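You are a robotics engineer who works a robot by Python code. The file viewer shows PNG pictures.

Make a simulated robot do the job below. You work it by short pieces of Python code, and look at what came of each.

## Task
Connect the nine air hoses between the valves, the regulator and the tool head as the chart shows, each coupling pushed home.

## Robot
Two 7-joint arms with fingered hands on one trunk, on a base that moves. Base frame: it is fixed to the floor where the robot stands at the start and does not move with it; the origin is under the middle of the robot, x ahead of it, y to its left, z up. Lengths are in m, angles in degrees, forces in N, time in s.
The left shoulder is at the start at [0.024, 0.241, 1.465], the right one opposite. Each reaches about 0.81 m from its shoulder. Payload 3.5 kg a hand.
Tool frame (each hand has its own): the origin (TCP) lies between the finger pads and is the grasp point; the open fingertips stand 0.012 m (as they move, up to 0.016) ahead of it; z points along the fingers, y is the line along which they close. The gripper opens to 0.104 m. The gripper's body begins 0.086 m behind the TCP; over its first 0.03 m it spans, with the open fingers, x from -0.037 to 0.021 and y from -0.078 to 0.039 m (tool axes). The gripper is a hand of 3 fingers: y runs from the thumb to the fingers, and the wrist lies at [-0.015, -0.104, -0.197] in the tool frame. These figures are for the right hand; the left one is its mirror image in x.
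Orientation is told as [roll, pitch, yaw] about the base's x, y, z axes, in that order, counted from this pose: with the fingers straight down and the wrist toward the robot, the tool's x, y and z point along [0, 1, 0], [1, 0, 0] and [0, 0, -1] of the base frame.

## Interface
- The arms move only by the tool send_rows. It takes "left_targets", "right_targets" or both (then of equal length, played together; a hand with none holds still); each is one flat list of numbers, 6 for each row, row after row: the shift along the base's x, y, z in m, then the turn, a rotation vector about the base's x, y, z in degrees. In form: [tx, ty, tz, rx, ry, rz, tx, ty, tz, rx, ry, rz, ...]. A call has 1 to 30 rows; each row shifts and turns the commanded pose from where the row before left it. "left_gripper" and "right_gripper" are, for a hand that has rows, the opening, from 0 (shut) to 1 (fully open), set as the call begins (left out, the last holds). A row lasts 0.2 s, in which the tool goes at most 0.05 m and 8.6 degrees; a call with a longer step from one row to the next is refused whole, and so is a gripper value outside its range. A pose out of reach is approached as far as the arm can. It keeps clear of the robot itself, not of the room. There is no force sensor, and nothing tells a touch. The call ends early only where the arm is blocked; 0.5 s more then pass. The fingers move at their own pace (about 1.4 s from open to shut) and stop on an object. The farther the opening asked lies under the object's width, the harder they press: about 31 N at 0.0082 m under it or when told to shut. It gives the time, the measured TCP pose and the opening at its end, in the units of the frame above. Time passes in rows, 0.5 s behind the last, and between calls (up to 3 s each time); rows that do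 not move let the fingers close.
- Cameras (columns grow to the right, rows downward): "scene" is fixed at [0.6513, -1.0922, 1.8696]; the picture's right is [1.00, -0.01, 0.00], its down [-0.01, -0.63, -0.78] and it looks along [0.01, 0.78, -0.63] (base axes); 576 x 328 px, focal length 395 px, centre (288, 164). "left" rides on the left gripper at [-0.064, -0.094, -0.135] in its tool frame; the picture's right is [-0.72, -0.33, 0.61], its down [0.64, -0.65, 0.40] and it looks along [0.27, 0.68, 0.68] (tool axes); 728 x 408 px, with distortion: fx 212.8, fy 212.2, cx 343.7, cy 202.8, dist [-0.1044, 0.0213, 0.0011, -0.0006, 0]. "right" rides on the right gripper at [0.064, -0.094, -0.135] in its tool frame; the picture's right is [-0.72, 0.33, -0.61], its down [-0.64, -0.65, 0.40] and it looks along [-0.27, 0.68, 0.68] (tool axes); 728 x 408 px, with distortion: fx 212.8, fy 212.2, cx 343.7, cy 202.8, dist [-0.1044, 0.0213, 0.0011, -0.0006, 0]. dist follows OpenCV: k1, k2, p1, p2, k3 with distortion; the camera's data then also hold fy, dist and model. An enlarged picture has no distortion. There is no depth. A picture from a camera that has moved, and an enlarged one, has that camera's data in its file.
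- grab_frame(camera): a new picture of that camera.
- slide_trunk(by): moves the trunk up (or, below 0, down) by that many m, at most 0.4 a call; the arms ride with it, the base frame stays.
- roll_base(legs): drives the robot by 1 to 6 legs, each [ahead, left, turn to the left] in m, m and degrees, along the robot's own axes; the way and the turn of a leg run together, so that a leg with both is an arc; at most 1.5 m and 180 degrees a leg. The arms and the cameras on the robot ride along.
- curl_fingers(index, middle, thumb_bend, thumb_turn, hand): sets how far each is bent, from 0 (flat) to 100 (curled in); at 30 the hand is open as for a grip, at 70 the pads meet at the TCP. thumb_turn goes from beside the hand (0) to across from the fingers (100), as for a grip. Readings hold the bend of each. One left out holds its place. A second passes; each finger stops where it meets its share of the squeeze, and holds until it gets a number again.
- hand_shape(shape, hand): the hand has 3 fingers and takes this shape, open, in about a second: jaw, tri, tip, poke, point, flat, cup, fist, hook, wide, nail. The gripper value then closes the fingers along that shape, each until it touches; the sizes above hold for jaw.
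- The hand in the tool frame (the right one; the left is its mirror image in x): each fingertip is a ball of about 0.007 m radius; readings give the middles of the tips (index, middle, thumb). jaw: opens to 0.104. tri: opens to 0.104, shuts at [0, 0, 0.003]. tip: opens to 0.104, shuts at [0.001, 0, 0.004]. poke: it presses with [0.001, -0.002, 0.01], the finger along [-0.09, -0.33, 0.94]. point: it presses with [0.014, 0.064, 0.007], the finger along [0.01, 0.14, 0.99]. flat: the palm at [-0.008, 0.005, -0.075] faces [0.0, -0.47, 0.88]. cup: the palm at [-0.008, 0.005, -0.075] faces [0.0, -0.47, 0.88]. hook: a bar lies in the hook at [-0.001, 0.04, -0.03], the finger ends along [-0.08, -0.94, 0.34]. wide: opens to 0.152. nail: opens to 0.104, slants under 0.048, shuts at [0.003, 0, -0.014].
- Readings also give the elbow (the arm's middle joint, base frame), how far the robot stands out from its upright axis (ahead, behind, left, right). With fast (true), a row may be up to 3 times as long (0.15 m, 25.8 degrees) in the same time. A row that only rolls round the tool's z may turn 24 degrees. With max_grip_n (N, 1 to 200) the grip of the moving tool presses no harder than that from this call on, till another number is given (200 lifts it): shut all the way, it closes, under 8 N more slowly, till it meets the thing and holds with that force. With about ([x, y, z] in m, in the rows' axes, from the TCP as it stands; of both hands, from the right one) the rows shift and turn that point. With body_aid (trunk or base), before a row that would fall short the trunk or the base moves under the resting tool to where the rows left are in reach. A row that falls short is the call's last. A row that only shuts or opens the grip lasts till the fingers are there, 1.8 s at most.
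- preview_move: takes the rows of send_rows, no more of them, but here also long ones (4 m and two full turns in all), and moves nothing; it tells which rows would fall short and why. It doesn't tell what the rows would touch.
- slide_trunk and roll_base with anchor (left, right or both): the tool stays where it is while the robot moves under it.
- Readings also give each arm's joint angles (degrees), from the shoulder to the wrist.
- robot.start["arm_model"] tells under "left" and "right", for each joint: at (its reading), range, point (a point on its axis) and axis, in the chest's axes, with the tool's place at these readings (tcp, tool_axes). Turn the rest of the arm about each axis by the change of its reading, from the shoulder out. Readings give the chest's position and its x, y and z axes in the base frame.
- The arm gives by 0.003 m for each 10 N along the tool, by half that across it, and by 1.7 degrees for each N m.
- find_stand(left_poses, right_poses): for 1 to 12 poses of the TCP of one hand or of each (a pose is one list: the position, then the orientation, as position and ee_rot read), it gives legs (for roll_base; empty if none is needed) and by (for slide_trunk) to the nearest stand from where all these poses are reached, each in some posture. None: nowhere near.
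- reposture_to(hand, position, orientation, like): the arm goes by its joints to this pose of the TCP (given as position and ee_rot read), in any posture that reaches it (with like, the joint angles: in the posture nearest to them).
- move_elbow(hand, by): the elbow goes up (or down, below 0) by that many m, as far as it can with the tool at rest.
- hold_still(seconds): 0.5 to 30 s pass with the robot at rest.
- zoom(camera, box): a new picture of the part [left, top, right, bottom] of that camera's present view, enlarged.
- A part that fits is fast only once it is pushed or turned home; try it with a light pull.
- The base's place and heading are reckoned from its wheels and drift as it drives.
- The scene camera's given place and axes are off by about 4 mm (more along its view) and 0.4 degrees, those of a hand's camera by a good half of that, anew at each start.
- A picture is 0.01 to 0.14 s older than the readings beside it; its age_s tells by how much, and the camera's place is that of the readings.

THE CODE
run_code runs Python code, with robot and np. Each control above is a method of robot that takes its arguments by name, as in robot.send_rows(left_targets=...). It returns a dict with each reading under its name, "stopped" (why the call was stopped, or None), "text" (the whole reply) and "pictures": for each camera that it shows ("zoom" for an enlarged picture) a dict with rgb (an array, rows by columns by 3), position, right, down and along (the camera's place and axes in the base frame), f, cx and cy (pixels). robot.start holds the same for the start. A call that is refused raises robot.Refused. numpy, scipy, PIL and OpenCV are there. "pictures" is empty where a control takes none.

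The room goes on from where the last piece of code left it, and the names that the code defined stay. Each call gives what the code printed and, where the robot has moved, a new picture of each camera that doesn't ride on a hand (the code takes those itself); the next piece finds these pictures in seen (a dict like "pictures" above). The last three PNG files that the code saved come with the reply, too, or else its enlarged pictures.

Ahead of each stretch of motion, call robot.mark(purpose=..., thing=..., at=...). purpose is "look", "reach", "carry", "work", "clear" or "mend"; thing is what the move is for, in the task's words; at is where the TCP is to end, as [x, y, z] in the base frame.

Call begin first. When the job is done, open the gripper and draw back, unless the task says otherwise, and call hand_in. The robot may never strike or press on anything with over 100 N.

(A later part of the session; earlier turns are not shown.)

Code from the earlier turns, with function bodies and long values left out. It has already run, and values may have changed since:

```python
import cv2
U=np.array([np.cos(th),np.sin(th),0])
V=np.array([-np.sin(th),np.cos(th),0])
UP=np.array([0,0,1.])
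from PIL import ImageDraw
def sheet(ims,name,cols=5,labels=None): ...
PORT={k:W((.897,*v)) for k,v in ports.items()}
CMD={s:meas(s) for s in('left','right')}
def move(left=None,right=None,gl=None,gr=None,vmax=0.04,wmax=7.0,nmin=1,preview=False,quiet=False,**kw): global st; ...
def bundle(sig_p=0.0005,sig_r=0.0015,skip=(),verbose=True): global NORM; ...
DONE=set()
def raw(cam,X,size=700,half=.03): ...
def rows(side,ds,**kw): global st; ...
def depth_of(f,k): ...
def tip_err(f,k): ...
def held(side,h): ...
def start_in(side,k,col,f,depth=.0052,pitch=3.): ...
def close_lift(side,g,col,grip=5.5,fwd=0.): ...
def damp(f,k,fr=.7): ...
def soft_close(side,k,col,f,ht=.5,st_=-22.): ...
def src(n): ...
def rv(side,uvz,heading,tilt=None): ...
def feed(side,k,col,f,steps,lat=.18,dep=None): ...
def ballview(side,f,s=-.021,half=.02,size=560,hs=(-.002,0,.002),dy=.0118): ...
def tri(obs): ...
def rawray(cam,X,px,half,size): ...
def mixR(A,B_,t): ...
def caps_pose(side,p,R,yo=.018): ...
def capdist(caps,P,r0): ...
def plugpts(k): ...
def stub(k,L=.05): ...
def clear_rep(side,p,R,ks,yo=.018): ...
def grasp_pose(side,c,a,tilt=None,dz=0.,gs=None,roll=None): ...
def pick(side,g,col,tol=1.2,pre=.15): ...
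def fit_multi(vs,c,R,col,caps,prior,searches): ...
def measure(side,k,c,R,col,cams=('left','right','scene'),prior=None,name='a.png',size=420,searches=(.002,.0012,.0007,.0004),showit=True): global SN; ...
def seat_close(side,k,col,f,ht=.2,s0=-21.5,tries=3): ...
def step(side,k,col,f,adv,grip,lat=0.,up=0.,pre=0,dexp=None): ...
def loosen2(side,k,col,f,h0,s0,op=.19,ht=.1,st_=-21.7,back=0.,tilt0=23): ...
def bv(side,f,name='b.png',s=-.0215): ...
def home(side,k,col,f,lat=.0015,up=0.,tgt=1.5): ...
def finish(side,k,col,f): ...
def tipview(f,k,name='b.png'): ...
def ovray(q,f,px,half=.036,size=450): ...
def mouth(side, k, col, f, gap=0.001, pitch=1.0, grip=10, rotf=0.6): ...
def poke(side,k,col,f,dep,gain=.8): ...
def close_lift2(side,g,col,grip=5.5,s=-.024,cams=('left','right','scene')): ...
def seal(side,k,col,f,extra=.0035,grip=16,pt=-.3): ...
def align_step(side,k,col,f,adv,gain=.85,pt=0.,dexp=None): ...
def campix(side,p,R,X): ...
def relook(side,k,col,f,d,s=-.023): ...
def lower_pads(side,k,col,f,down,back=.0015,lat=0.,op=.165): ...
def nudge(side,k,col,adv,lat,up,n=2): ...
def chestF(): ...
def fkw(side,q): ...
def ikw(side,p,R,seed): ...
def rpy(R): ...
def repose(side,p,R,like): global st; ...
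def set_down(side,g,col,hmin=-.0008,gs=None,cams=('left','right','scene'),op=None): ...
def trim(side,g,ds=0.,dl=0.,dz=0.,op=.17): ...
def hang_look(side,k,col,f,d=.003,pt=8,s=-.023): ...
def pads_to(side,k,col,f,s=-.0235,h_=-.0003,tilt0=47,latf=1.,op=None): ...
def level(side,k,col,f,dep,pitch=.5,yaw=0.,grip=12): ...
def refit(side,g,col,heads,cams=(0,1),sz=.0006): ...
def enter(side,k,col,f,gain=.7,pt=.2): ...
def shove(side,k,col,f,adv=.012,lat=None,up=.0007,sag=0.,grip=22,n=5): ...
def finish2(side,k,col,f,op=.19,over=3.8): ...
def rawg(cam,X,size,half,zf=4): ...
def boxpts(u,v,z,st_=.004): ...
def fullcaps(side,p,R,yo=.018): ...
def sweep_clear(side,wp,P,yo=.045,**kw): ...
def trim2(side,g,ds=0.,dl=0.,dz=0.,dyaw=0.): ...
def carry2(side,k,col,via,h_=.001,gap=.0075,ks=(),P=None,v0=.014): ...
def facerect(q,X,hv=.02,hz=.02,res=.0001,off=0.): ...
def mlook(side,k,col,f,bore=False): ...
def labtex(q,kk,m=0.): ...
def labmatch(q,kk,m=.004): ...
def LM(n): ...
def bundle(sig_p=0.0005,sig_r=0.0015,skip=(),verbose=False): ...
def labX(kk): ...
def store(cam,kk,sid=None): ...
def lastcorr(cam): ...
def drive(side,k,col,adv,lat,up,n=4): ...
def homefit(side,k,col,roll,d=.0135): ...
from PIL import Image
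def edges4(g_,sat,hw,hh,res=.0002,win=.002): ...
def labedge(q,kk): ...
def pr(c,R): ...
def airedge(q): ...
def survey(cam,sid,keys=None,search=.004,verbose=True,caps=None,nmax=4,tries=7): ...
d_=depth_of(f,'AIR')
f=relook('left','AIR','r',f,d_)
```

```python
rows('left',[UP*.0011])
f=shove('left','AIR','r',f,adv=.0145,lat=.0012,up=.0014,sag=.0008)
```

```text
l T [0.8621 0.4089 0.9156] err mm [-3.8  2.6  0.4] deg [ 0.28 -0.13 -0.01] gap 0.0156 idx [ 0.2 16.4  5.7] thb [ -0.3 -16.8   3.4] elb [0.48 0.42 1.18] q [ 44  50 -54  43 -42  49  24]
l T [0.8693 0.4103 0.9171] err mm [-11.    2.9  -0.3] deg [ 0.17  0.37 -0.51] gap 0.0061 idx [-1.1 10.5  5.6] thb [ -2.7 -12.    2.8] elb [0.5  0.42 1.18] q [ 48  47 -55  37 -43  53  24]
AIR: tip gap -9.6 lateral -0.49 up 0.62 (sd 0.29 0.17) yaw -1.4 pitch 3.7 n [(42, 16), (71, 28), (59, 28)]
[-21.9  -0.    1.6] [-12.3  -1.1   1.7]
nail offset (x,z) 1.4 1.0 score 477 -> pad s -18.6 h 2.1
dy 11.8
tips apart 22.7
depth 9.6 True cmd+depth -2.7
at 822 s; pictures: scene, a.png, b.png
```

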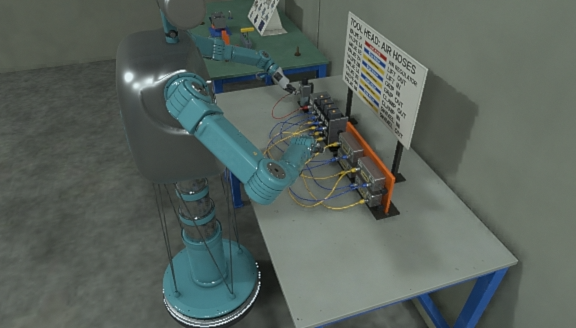

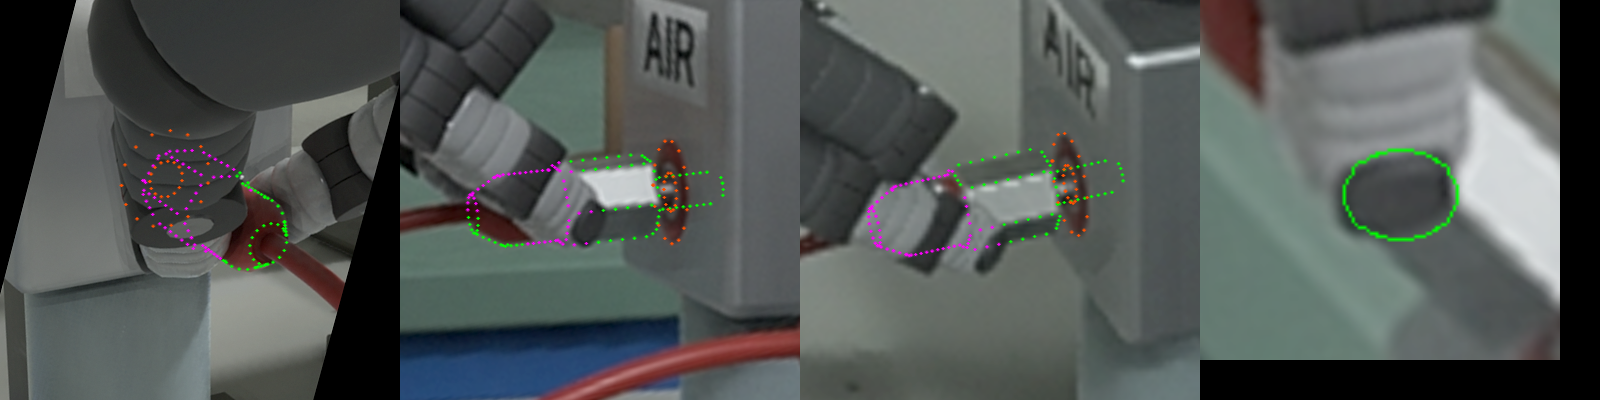

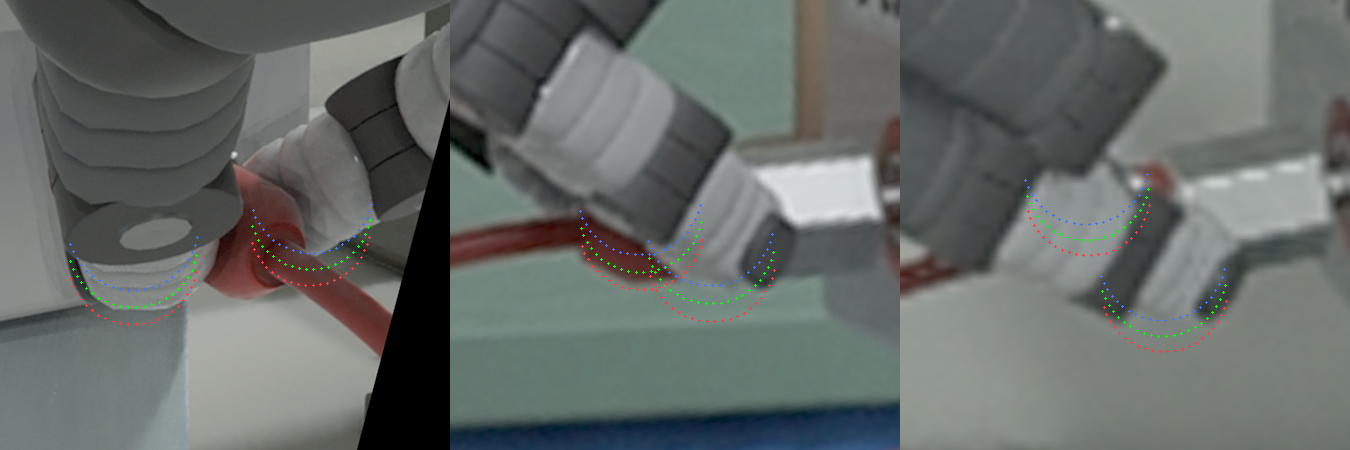

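```python
f=nudge('left','AIR','r',adv=.003,lat=-.0005,up=.0018)
```

```text
l T [0.8744 0.4082 0.9179] err mm [-8.9  1.3 -1.3] deg [ 0.17  0.37 -0.51] gap 0.0058 idx [-0.8  8.6  3.7] thb [ -2.7 -12.    2.8] elb [0.51 0.41 1.18] q [ 49  46 -55  36 -43  53  24]
AIR: tip gap -13.4 lateral 0.17 up 0.19 (sd 0.33 0.20) yaw 0.0 pitch 1.2 n [(39, 20), (73, 35), (54, 27)]
[-20.4  -1.7   1.3] [-13.1  -1.6   2.8]
nail offset (x,z) 1.2 0.2 score 449 -> pad s -18.5 h 2.3
dy 11.8
tips apart 20.7
depth 13.4 True cmd+depth 0.3
at 823 s; pictures: scene, a.png, b.png
```

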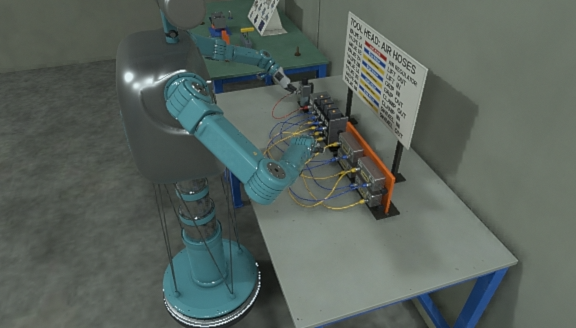

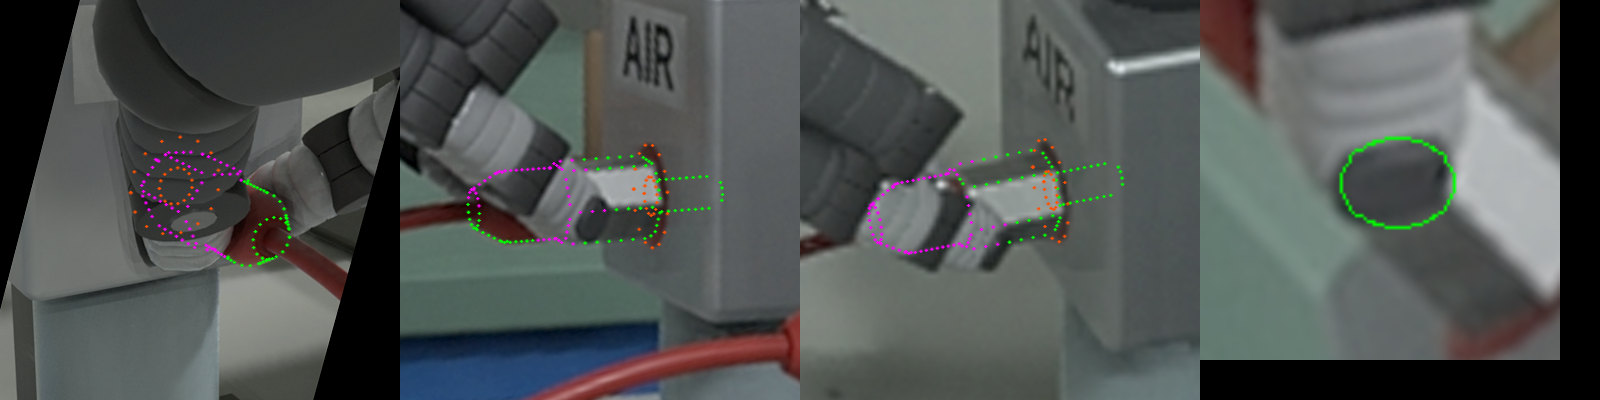

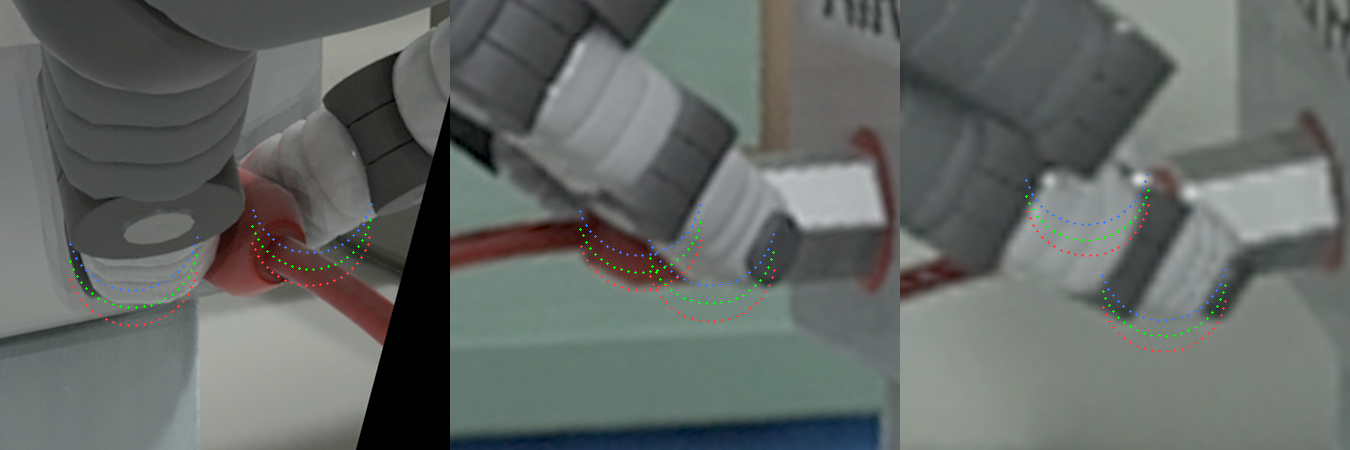

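```python
before=[raw(cam,PORT['AIR']-NORM*.008,size=400,half=.016) for cam in('right','scene')]
rows('left',[NORM*.0016+UP*.0002])
f=homefit('left','AIR','r',np.arctan2(f['R'][2,1],f['R'][2,2]))
ims=[]
for i,cam in enumerate(('right','scene')): ims+=[before[i]]+[raw(cam,PORT[k]-NORM*.008,size=400,half=.016) for k in('AIR','P','1A')]
sheet(ims,'c.png',4); bv('left',f,s=-.022)
```

```text
l T [0.8747 0.4083 0.9179] err mm [-10.3   1.4  -1.5] deg [ 0.06  0.47 -0.51] gap 0.0058 idx [-0.8  8.6  3.7] thb [ -2.7 -12.    2.8] elb [0.51 0.41 1.18] q [ 49  46 -55  35 -43  54  24]
AIR: tip gap -13.5 lateral 0.12 up 0.42 (sd 0.33 0.21) yaw -0.0 pitch 1.6 n [(39, 20), (71, 33), (54, 25)]
[-20.3  -1.5   1.2] [-11.6  -1.6   2.9]
dy 11.8
at 823 s; pictures: scene, a.png, c.png, b.png
```

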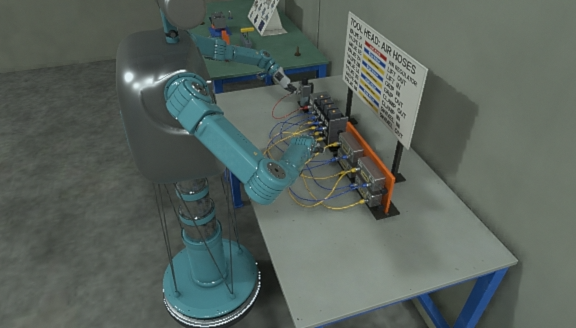

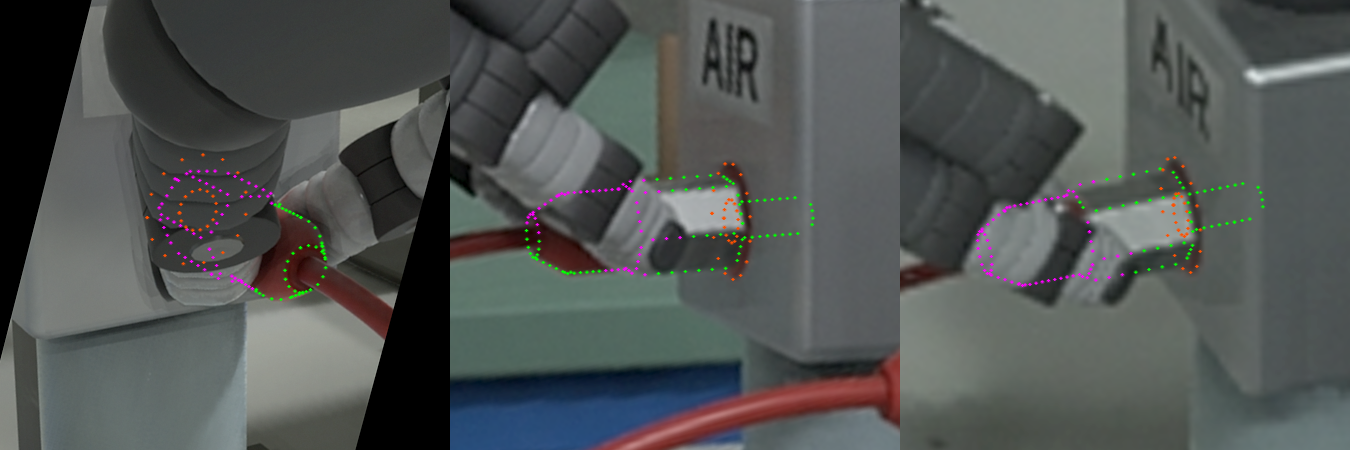

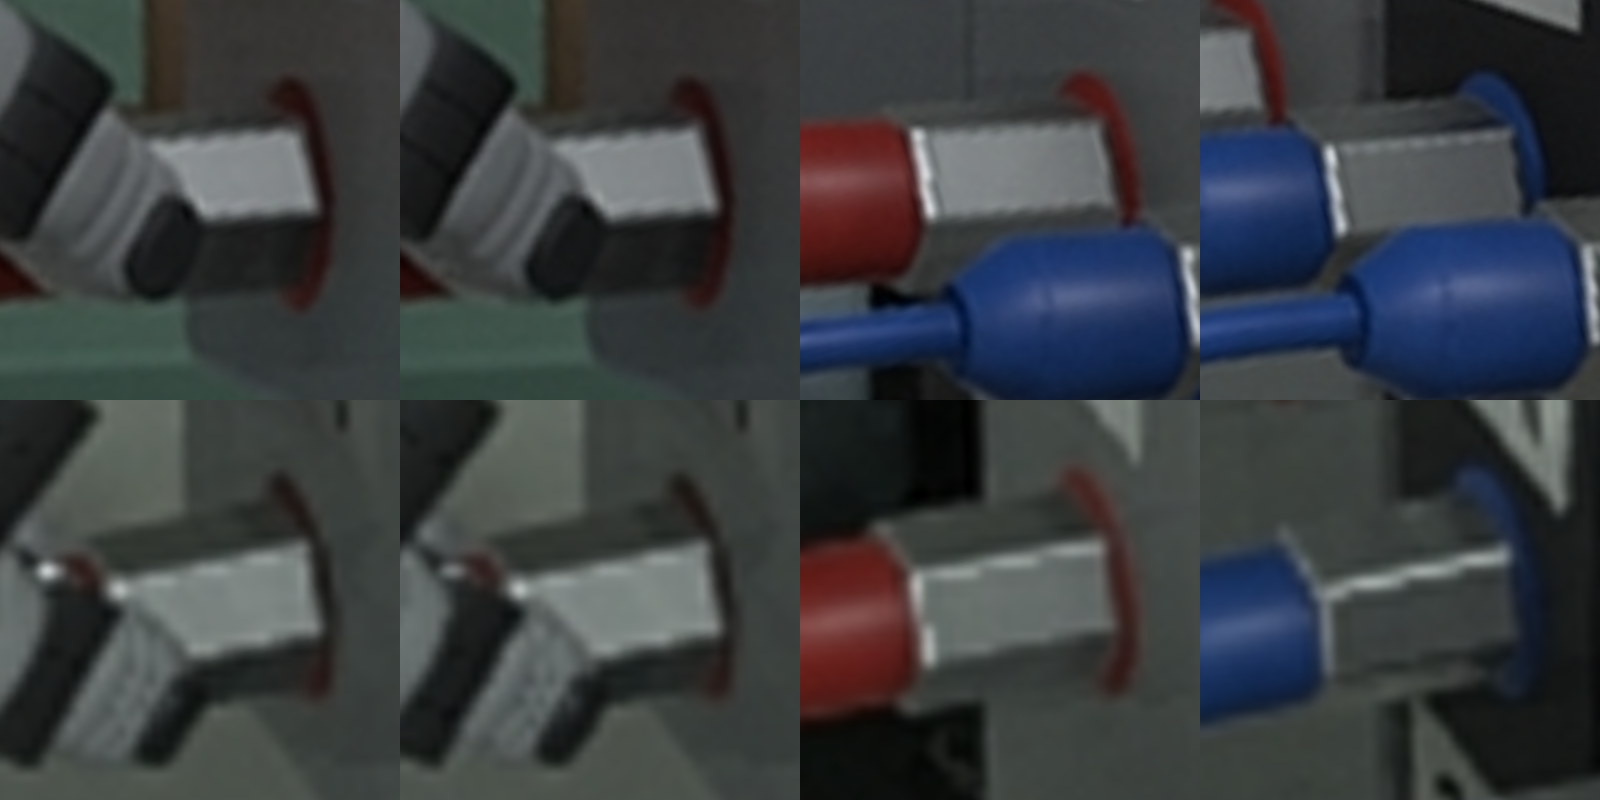

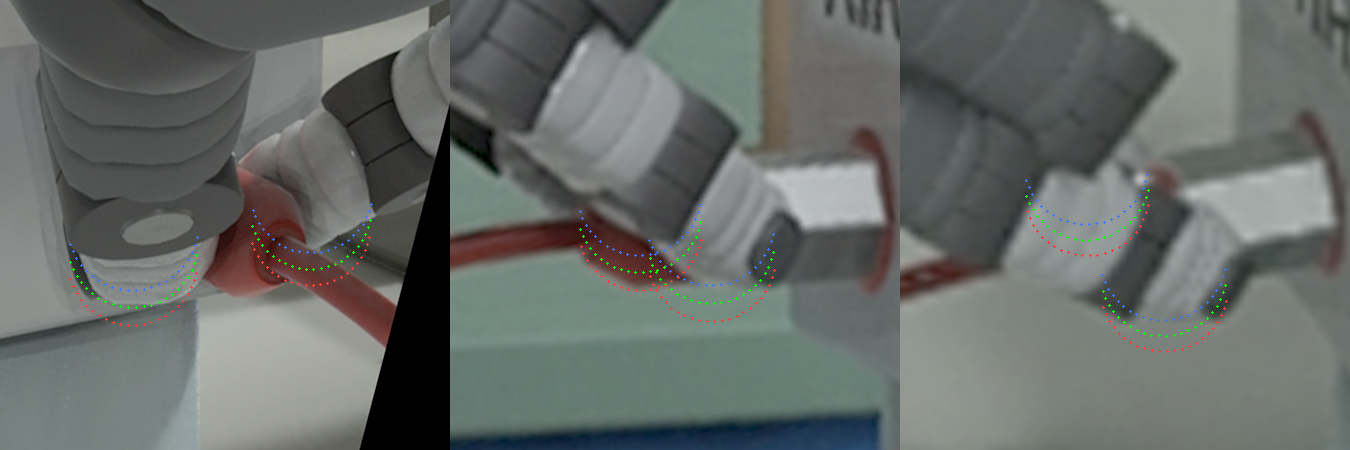

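```python
pc,Rc=CMD['left']
move(left=[(pc-NORM*.0135+V*.0002-UP*.001,Rc)],gl=0,vmax=.004,max_grip_n=12)
f=homefit('left','AIR','r',np.arctan2(f['R'][2,1],f['R'][2,2])); bv('left',f,s=-.022)
ims=[]
for i,cam in enumerate(('right','scene')): ims+=[before[i]]+[raw(cam,PORT[k]-NORM*.008,size=400,half=.016) for k in('AIR','P')]
sheet(ims,'c.png',3); print(held('left',None))
```

```text
l T [0.8719 0.4085 0.9194] err mm [0.5 1.4 1. ] deg [-0.01 -0.34  0.09] gap 0.0058 idx [-0.5  9.4  5.1] thb [ -0.9 -12.6   3.4] elb [0.49 0.42 1.18] q [ 46  48 -55  40 -42  51  24]
AIR: tip gap -13.3 lateral -0.24 up 0.62 (sd 0.33 0.20) yaw -1.0 pitch 1.5 n [(44, 19), (72, 28), (57, 28)]
[-22.6  -1.    2.2] [-24.9  -1.7   2.1]
dy 11.8
tips apart 22.1
True
at 824 s; pictures: scene, a.png, b.png, c.png
```

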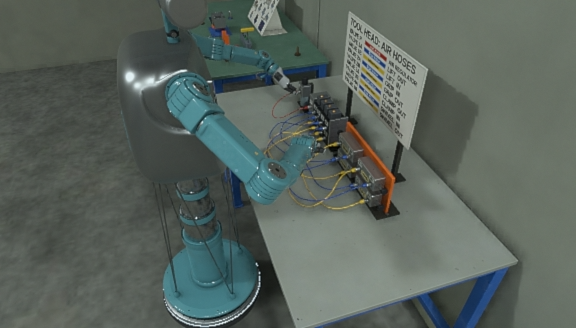

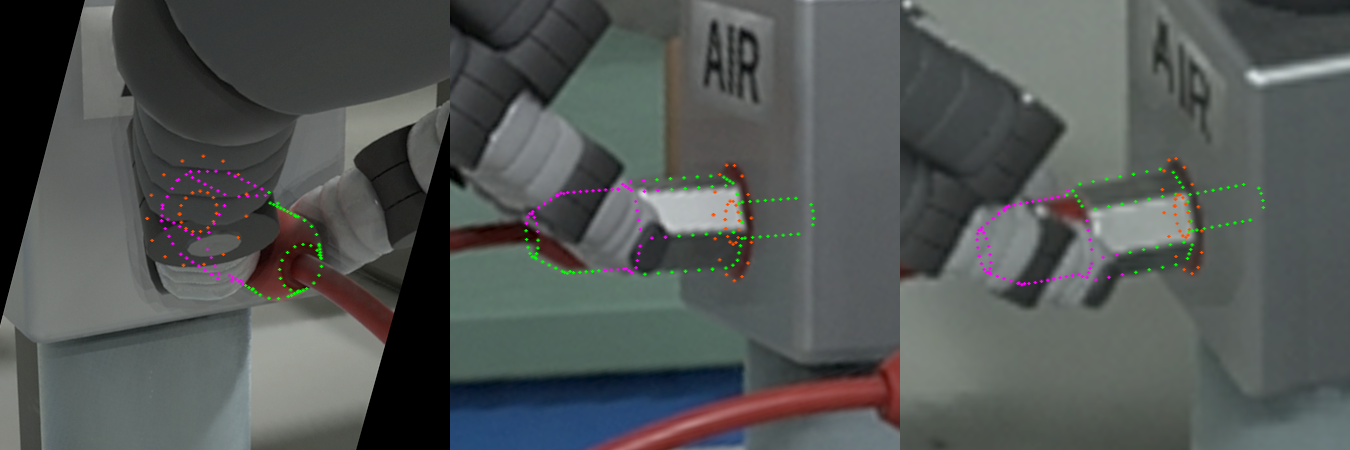

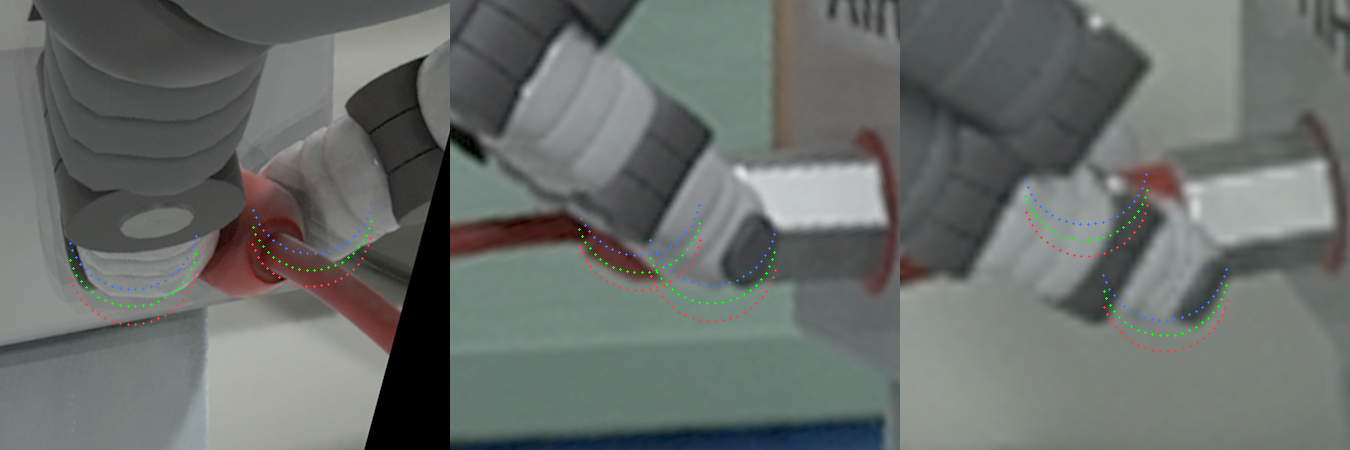

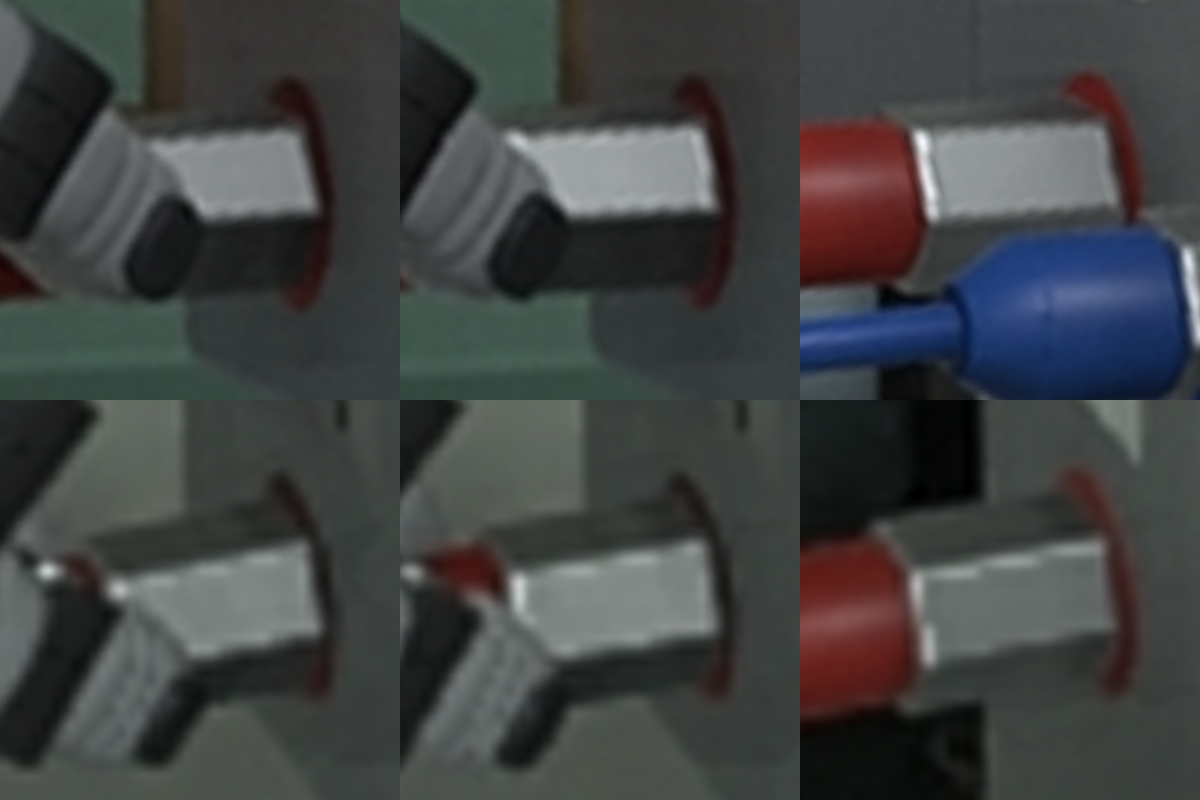

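```python
DONE.add('AIR')
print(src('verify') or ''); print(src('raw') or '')
order=['AIR','P','1A','2A','3A','4A','1B','2B','3B','4B']+[k for k in PORT if '_' in k]
print(order,len(order))
def lab(im,t):
    I=Image.fromarray(np.clip(255*(im/255.)**.75,0,255).astype(np.uint8)); ImageDraw.Draw(I).text((4,4),t,fill=(0,255,0)); return np.array(I)
for cam,nm in(('scene','a.png'),('right','b.png')):
    ims=[]
    for k in order:
        try: im=raw(cam,PORT[k]-NORM*.010,size=300,half=.019)
        except Exception as e: im=None
        ims.append(lab(im if im is not None else np.zeros((300,300,3),np.uint8),k))
    sheet(ims,nm,6)
```

```text
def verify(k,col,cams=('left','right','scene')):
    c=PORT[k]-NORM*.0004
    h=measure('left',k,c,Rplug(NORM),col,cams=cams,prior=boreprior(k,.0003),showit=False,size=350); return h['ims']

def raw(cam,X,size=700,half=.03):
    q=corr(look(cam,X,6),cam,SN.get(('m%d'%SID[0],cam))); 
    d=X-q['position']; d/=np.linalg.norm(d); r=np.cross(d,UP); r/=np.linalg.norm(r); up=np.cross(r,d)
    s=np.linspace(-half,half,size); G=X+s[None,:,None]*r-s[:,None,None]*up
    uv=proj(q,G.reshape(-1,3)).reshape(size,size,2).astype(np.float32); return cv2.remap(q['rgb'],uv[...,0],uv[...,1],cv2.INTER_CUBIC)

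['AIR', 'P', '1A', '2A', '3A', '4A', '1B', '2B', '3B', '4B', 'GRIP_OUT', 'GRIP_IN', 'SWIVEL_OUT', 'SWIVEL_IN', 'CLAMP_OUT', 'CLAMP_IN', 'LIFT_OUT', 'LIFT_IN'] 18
at 824 s; pictures: a.png, b.png
```

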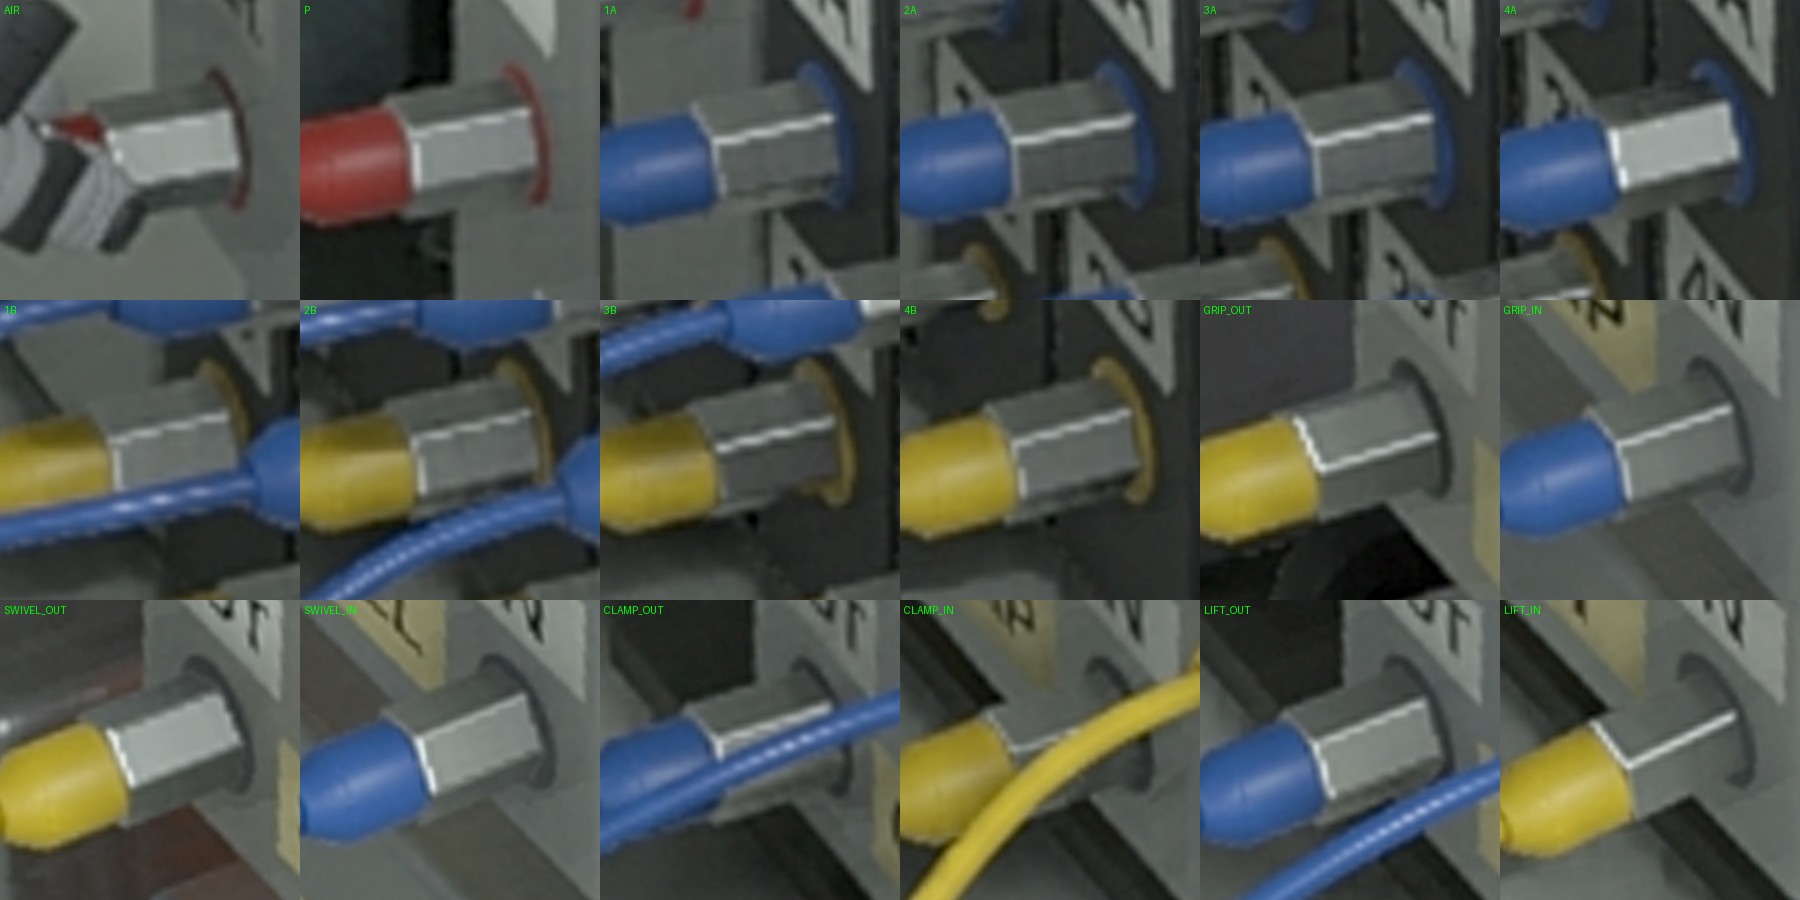

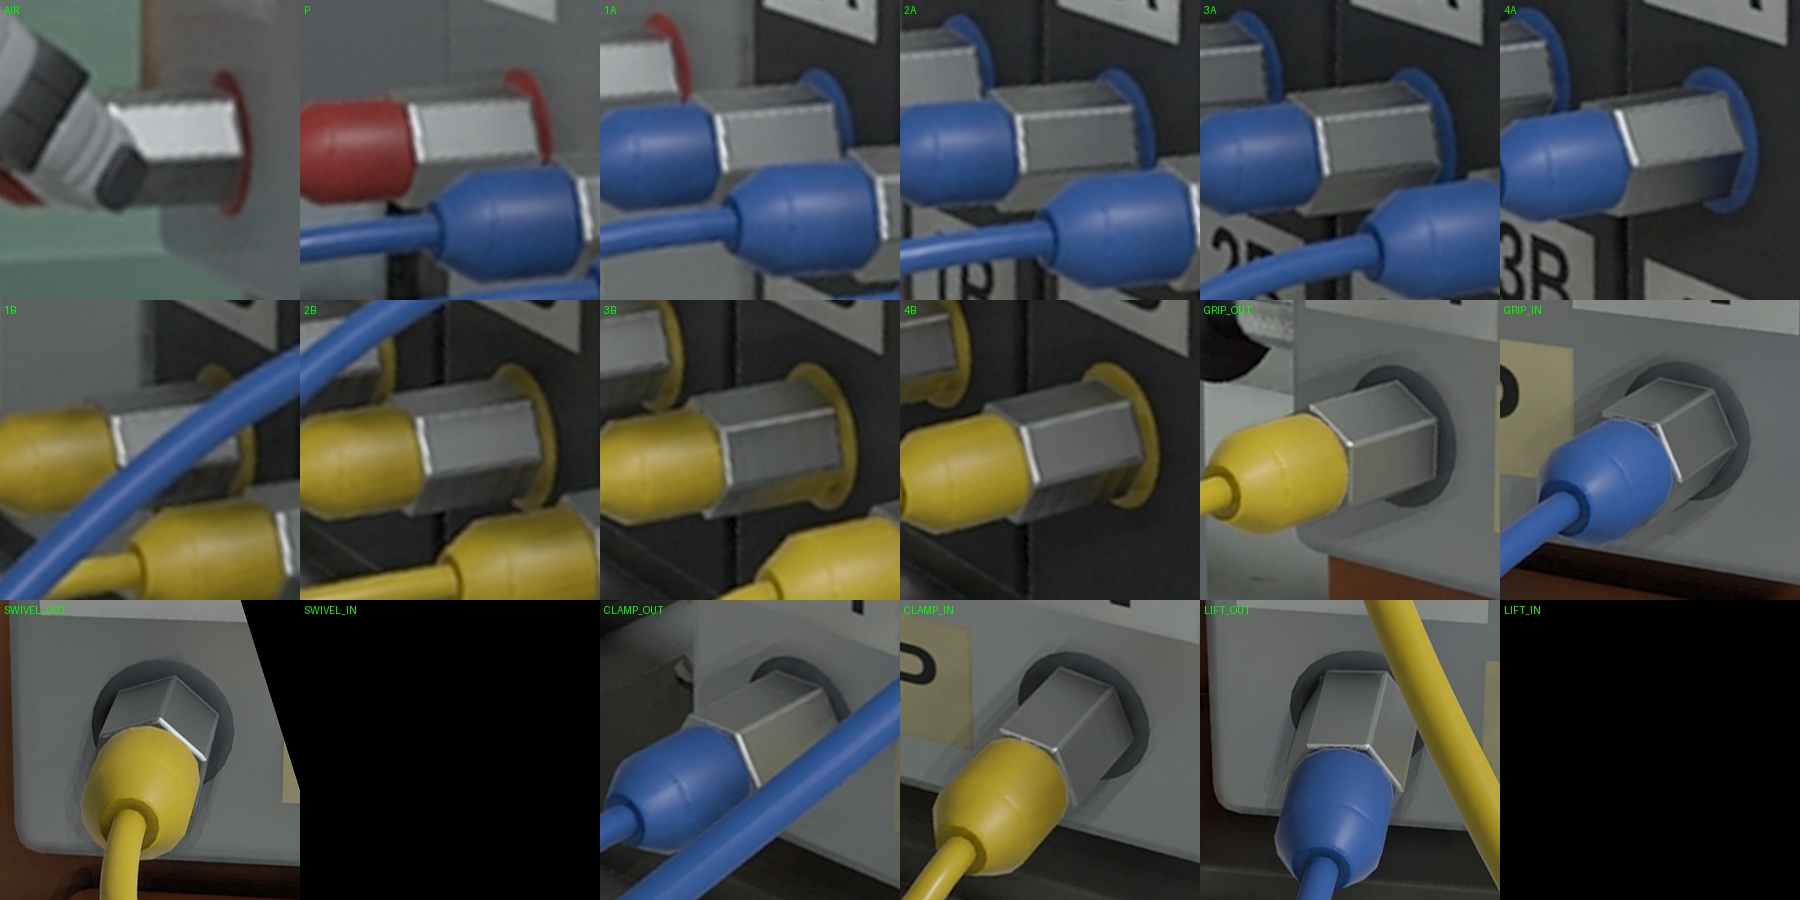

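```python
pc,Rc=CMD['left']; pr_,Rr_=CMD['right']
endL=rv('left',(.70,.43,1.05),0,48); endR=(pr_-U*.10+UP*.07-V*.03,Rr_)
robot.mark(purpose='clear',thing='red hose coupling at AIR',at=[float(x) for x in endL[0]])
r=move(left=[(pc+UP*.022-NORM*.013,Rc),endL],right=[endR],vmax=.025,preview=True)
if 'fall short' not in r['text']:
    rows('left',[np.zeros(3),UP*.006-NORM*.003,UP*.012-NORM*.007,UP*.015-NORM*.014],left_gripper=.22,max_grip_n=200)
    move(left=[endL],right=[endR],gl=1.,gr=1.,vmax=.028)
    for c in ['left','right']:
        r=robot.grab_frame(camera=c); Image.fromarray(r['pictures'][c]['rgb']).resize((1456,816)).save(f'/tmp/{c}.png')
    z=robot.zoom(camera='scene',box=[235,70,405,225]); Image.fromarray(z['pictures']['zoom']['rgb']).save('/tmp/z.png')
```

```text
9 rows; every row is in reach
left fingertips at the last pose, as now bent (base frame): [[0.544, 0.611, 1.046], [0.501, 0.612, 1.096], [0.536, 0.632, 1.047]]
right fingertips at the last pose, as now bent (base frame): [[0.693, 0.04, 1.063], [0.672, 0.002, 1.098], [0.71, 0.008, 1.063]]
l T [0.845  0.4116 0.9497] err mm [-2.4  4.4 -1.7] deg [ 0.19 -0.23  0.09] gap 0.0255 idx [ 0.3 18.7  4.4] thb [ -0.2 -20.2   3.2] elb [0.45 0.46 1.2 ] q [ 42  59 -55  59 -42  44  32]
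l T [0.6968 0.4326 1.0514] err mm [-3.2  2.6  1.4] deg [0.  0.  0.1] gap 0.0939 idx [ 0.2 55.6  3.6] thb [ -0.1 -59.3   0.3] elb [0.34 0.51 1.36] q [ 20 100 -54  98   1  38   7]
r T [ 0.6738 -0.1851  1.0648] err mm [-1.2 -0.1 -0.2] deg [ 0.12 -0.07 -0.  ] gap 0.0989 idx [-0.1 59.6  1.8] thb [ -0.4 -60.    2. ] elb [ 0.4  -0.56  1.24] q [ 33  74 -62 138  40 -19 -46]
at 830 s; pictures: scene, left.png, right.png, z.png
```

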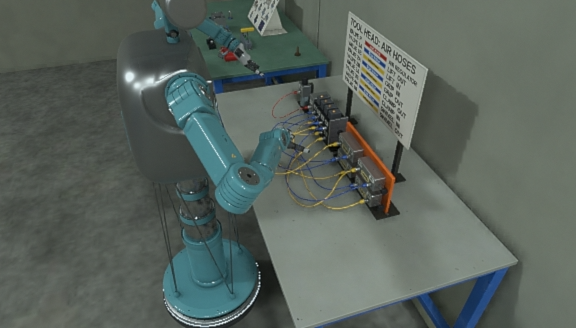

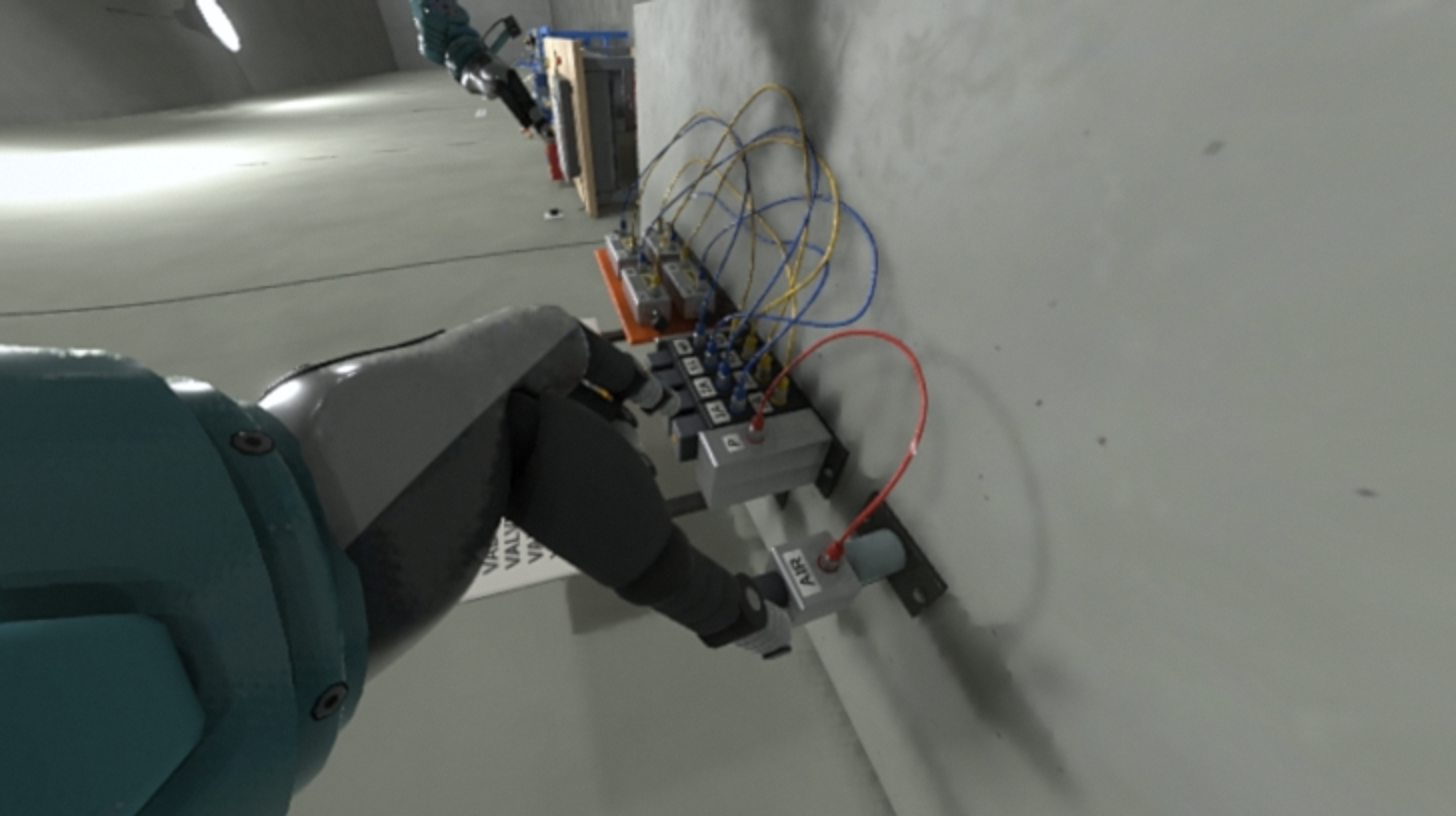

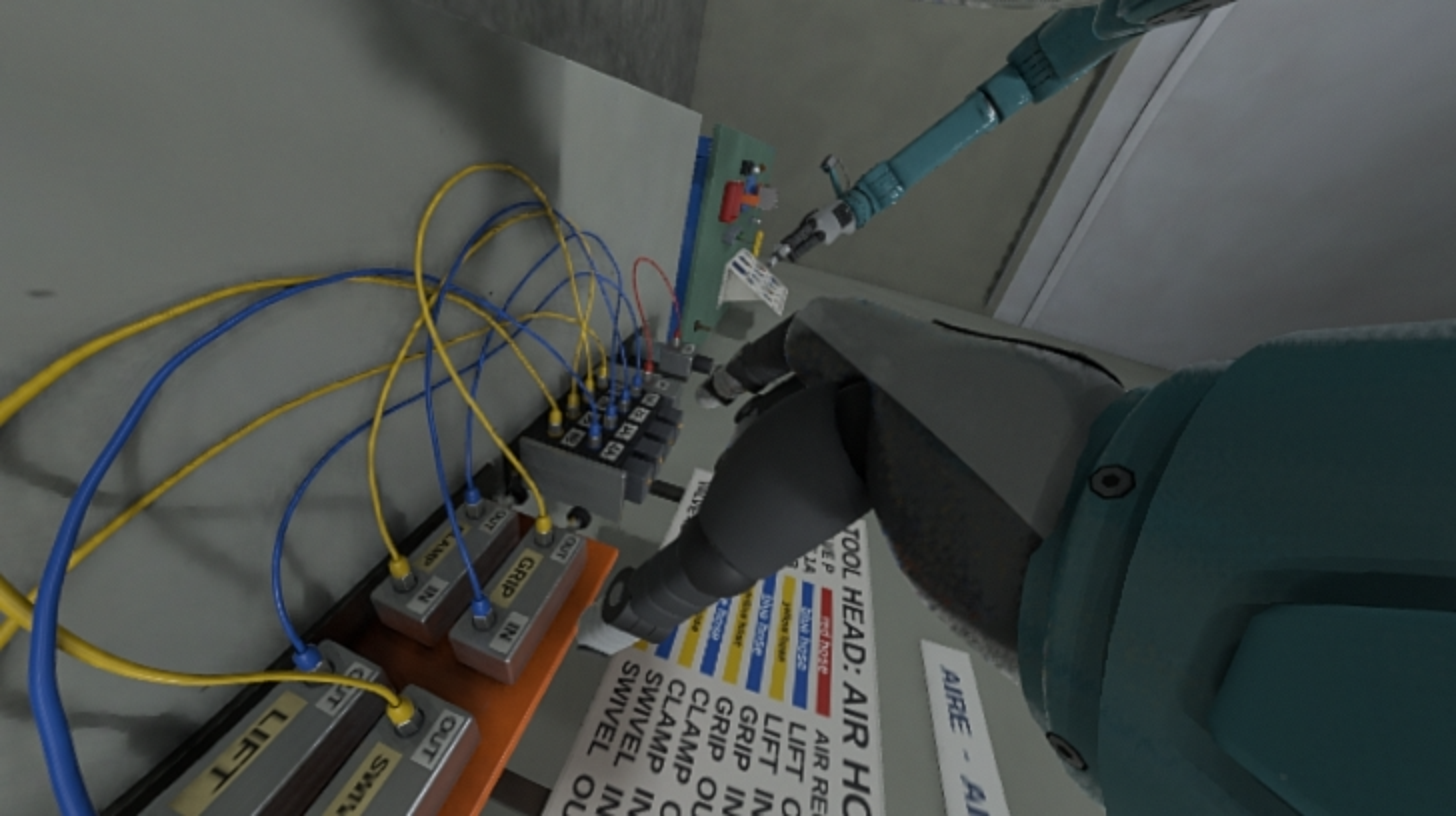

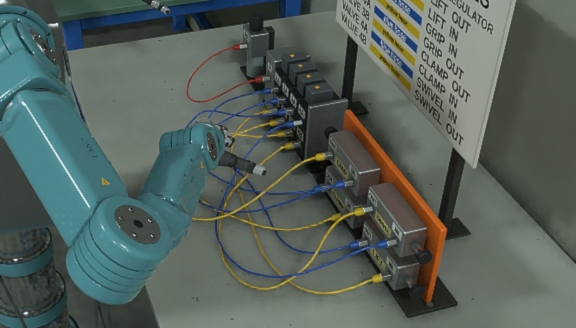

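```python
def tile(cam,box,nx,ny,sc):
    l,t,r_,b=box; w=(r_-l)/nx; h_=(b-t)/ny; rowsI=[]
    for j in range(ny):
        row=[]
        for i in range(nx):
            z=robot.zoom(camera=cam,box=[l+i*w,t+j*h_,l+(i+1)*w,t+(j+1)*h_])['pictures']['zoom']['rgb']; row.append(z)
        rowsI.append(np.hstack(row))
    return np.vstack(rowsI)
z=robot.zoom(camera='right',box=[195,70,350,240])['pictures']['zoom']['rgb']; print(z.shape)
A1=cv2.resize(z,None,fx=2.2,fy=2.2,interpolation=cv2.INTER_CUBIC)
z=robot.zoom(camera='left',box=[295,35,455,215])['pictures']['zoom']['rgb']; print(z.shape)
A2=cv2.resize(z,None,fx=2.2,fy=2.2,interpolation=cv2.INTER_CUBIC)
g_=lambda im:np.clip(255*(im/255.)**.75,0,255).astype(np.uint8)
Image.fromarray(g_(A1)).save('/tmp/r1.png'); Image.fromarray(g_(A2)).save('/tmp/l1.png')
z=robot.zoom(camera='scene',box=[335,5,435,150])['pictures']['zoom']['rgb']
ims=[cv2.resize(z,(600,600))]+[g_(raw('scene',PORT[k]-NORM*.01,size=600,half=.02)) for k in('AIR','P')]
Image.fromarray(np.hstack(ims)).save('/tmp/c1.png')
```

```text
(409, 728, 3)
(409, 728, 3)
at 834 s; pictures: r1.png, l1.png, c1.png
```

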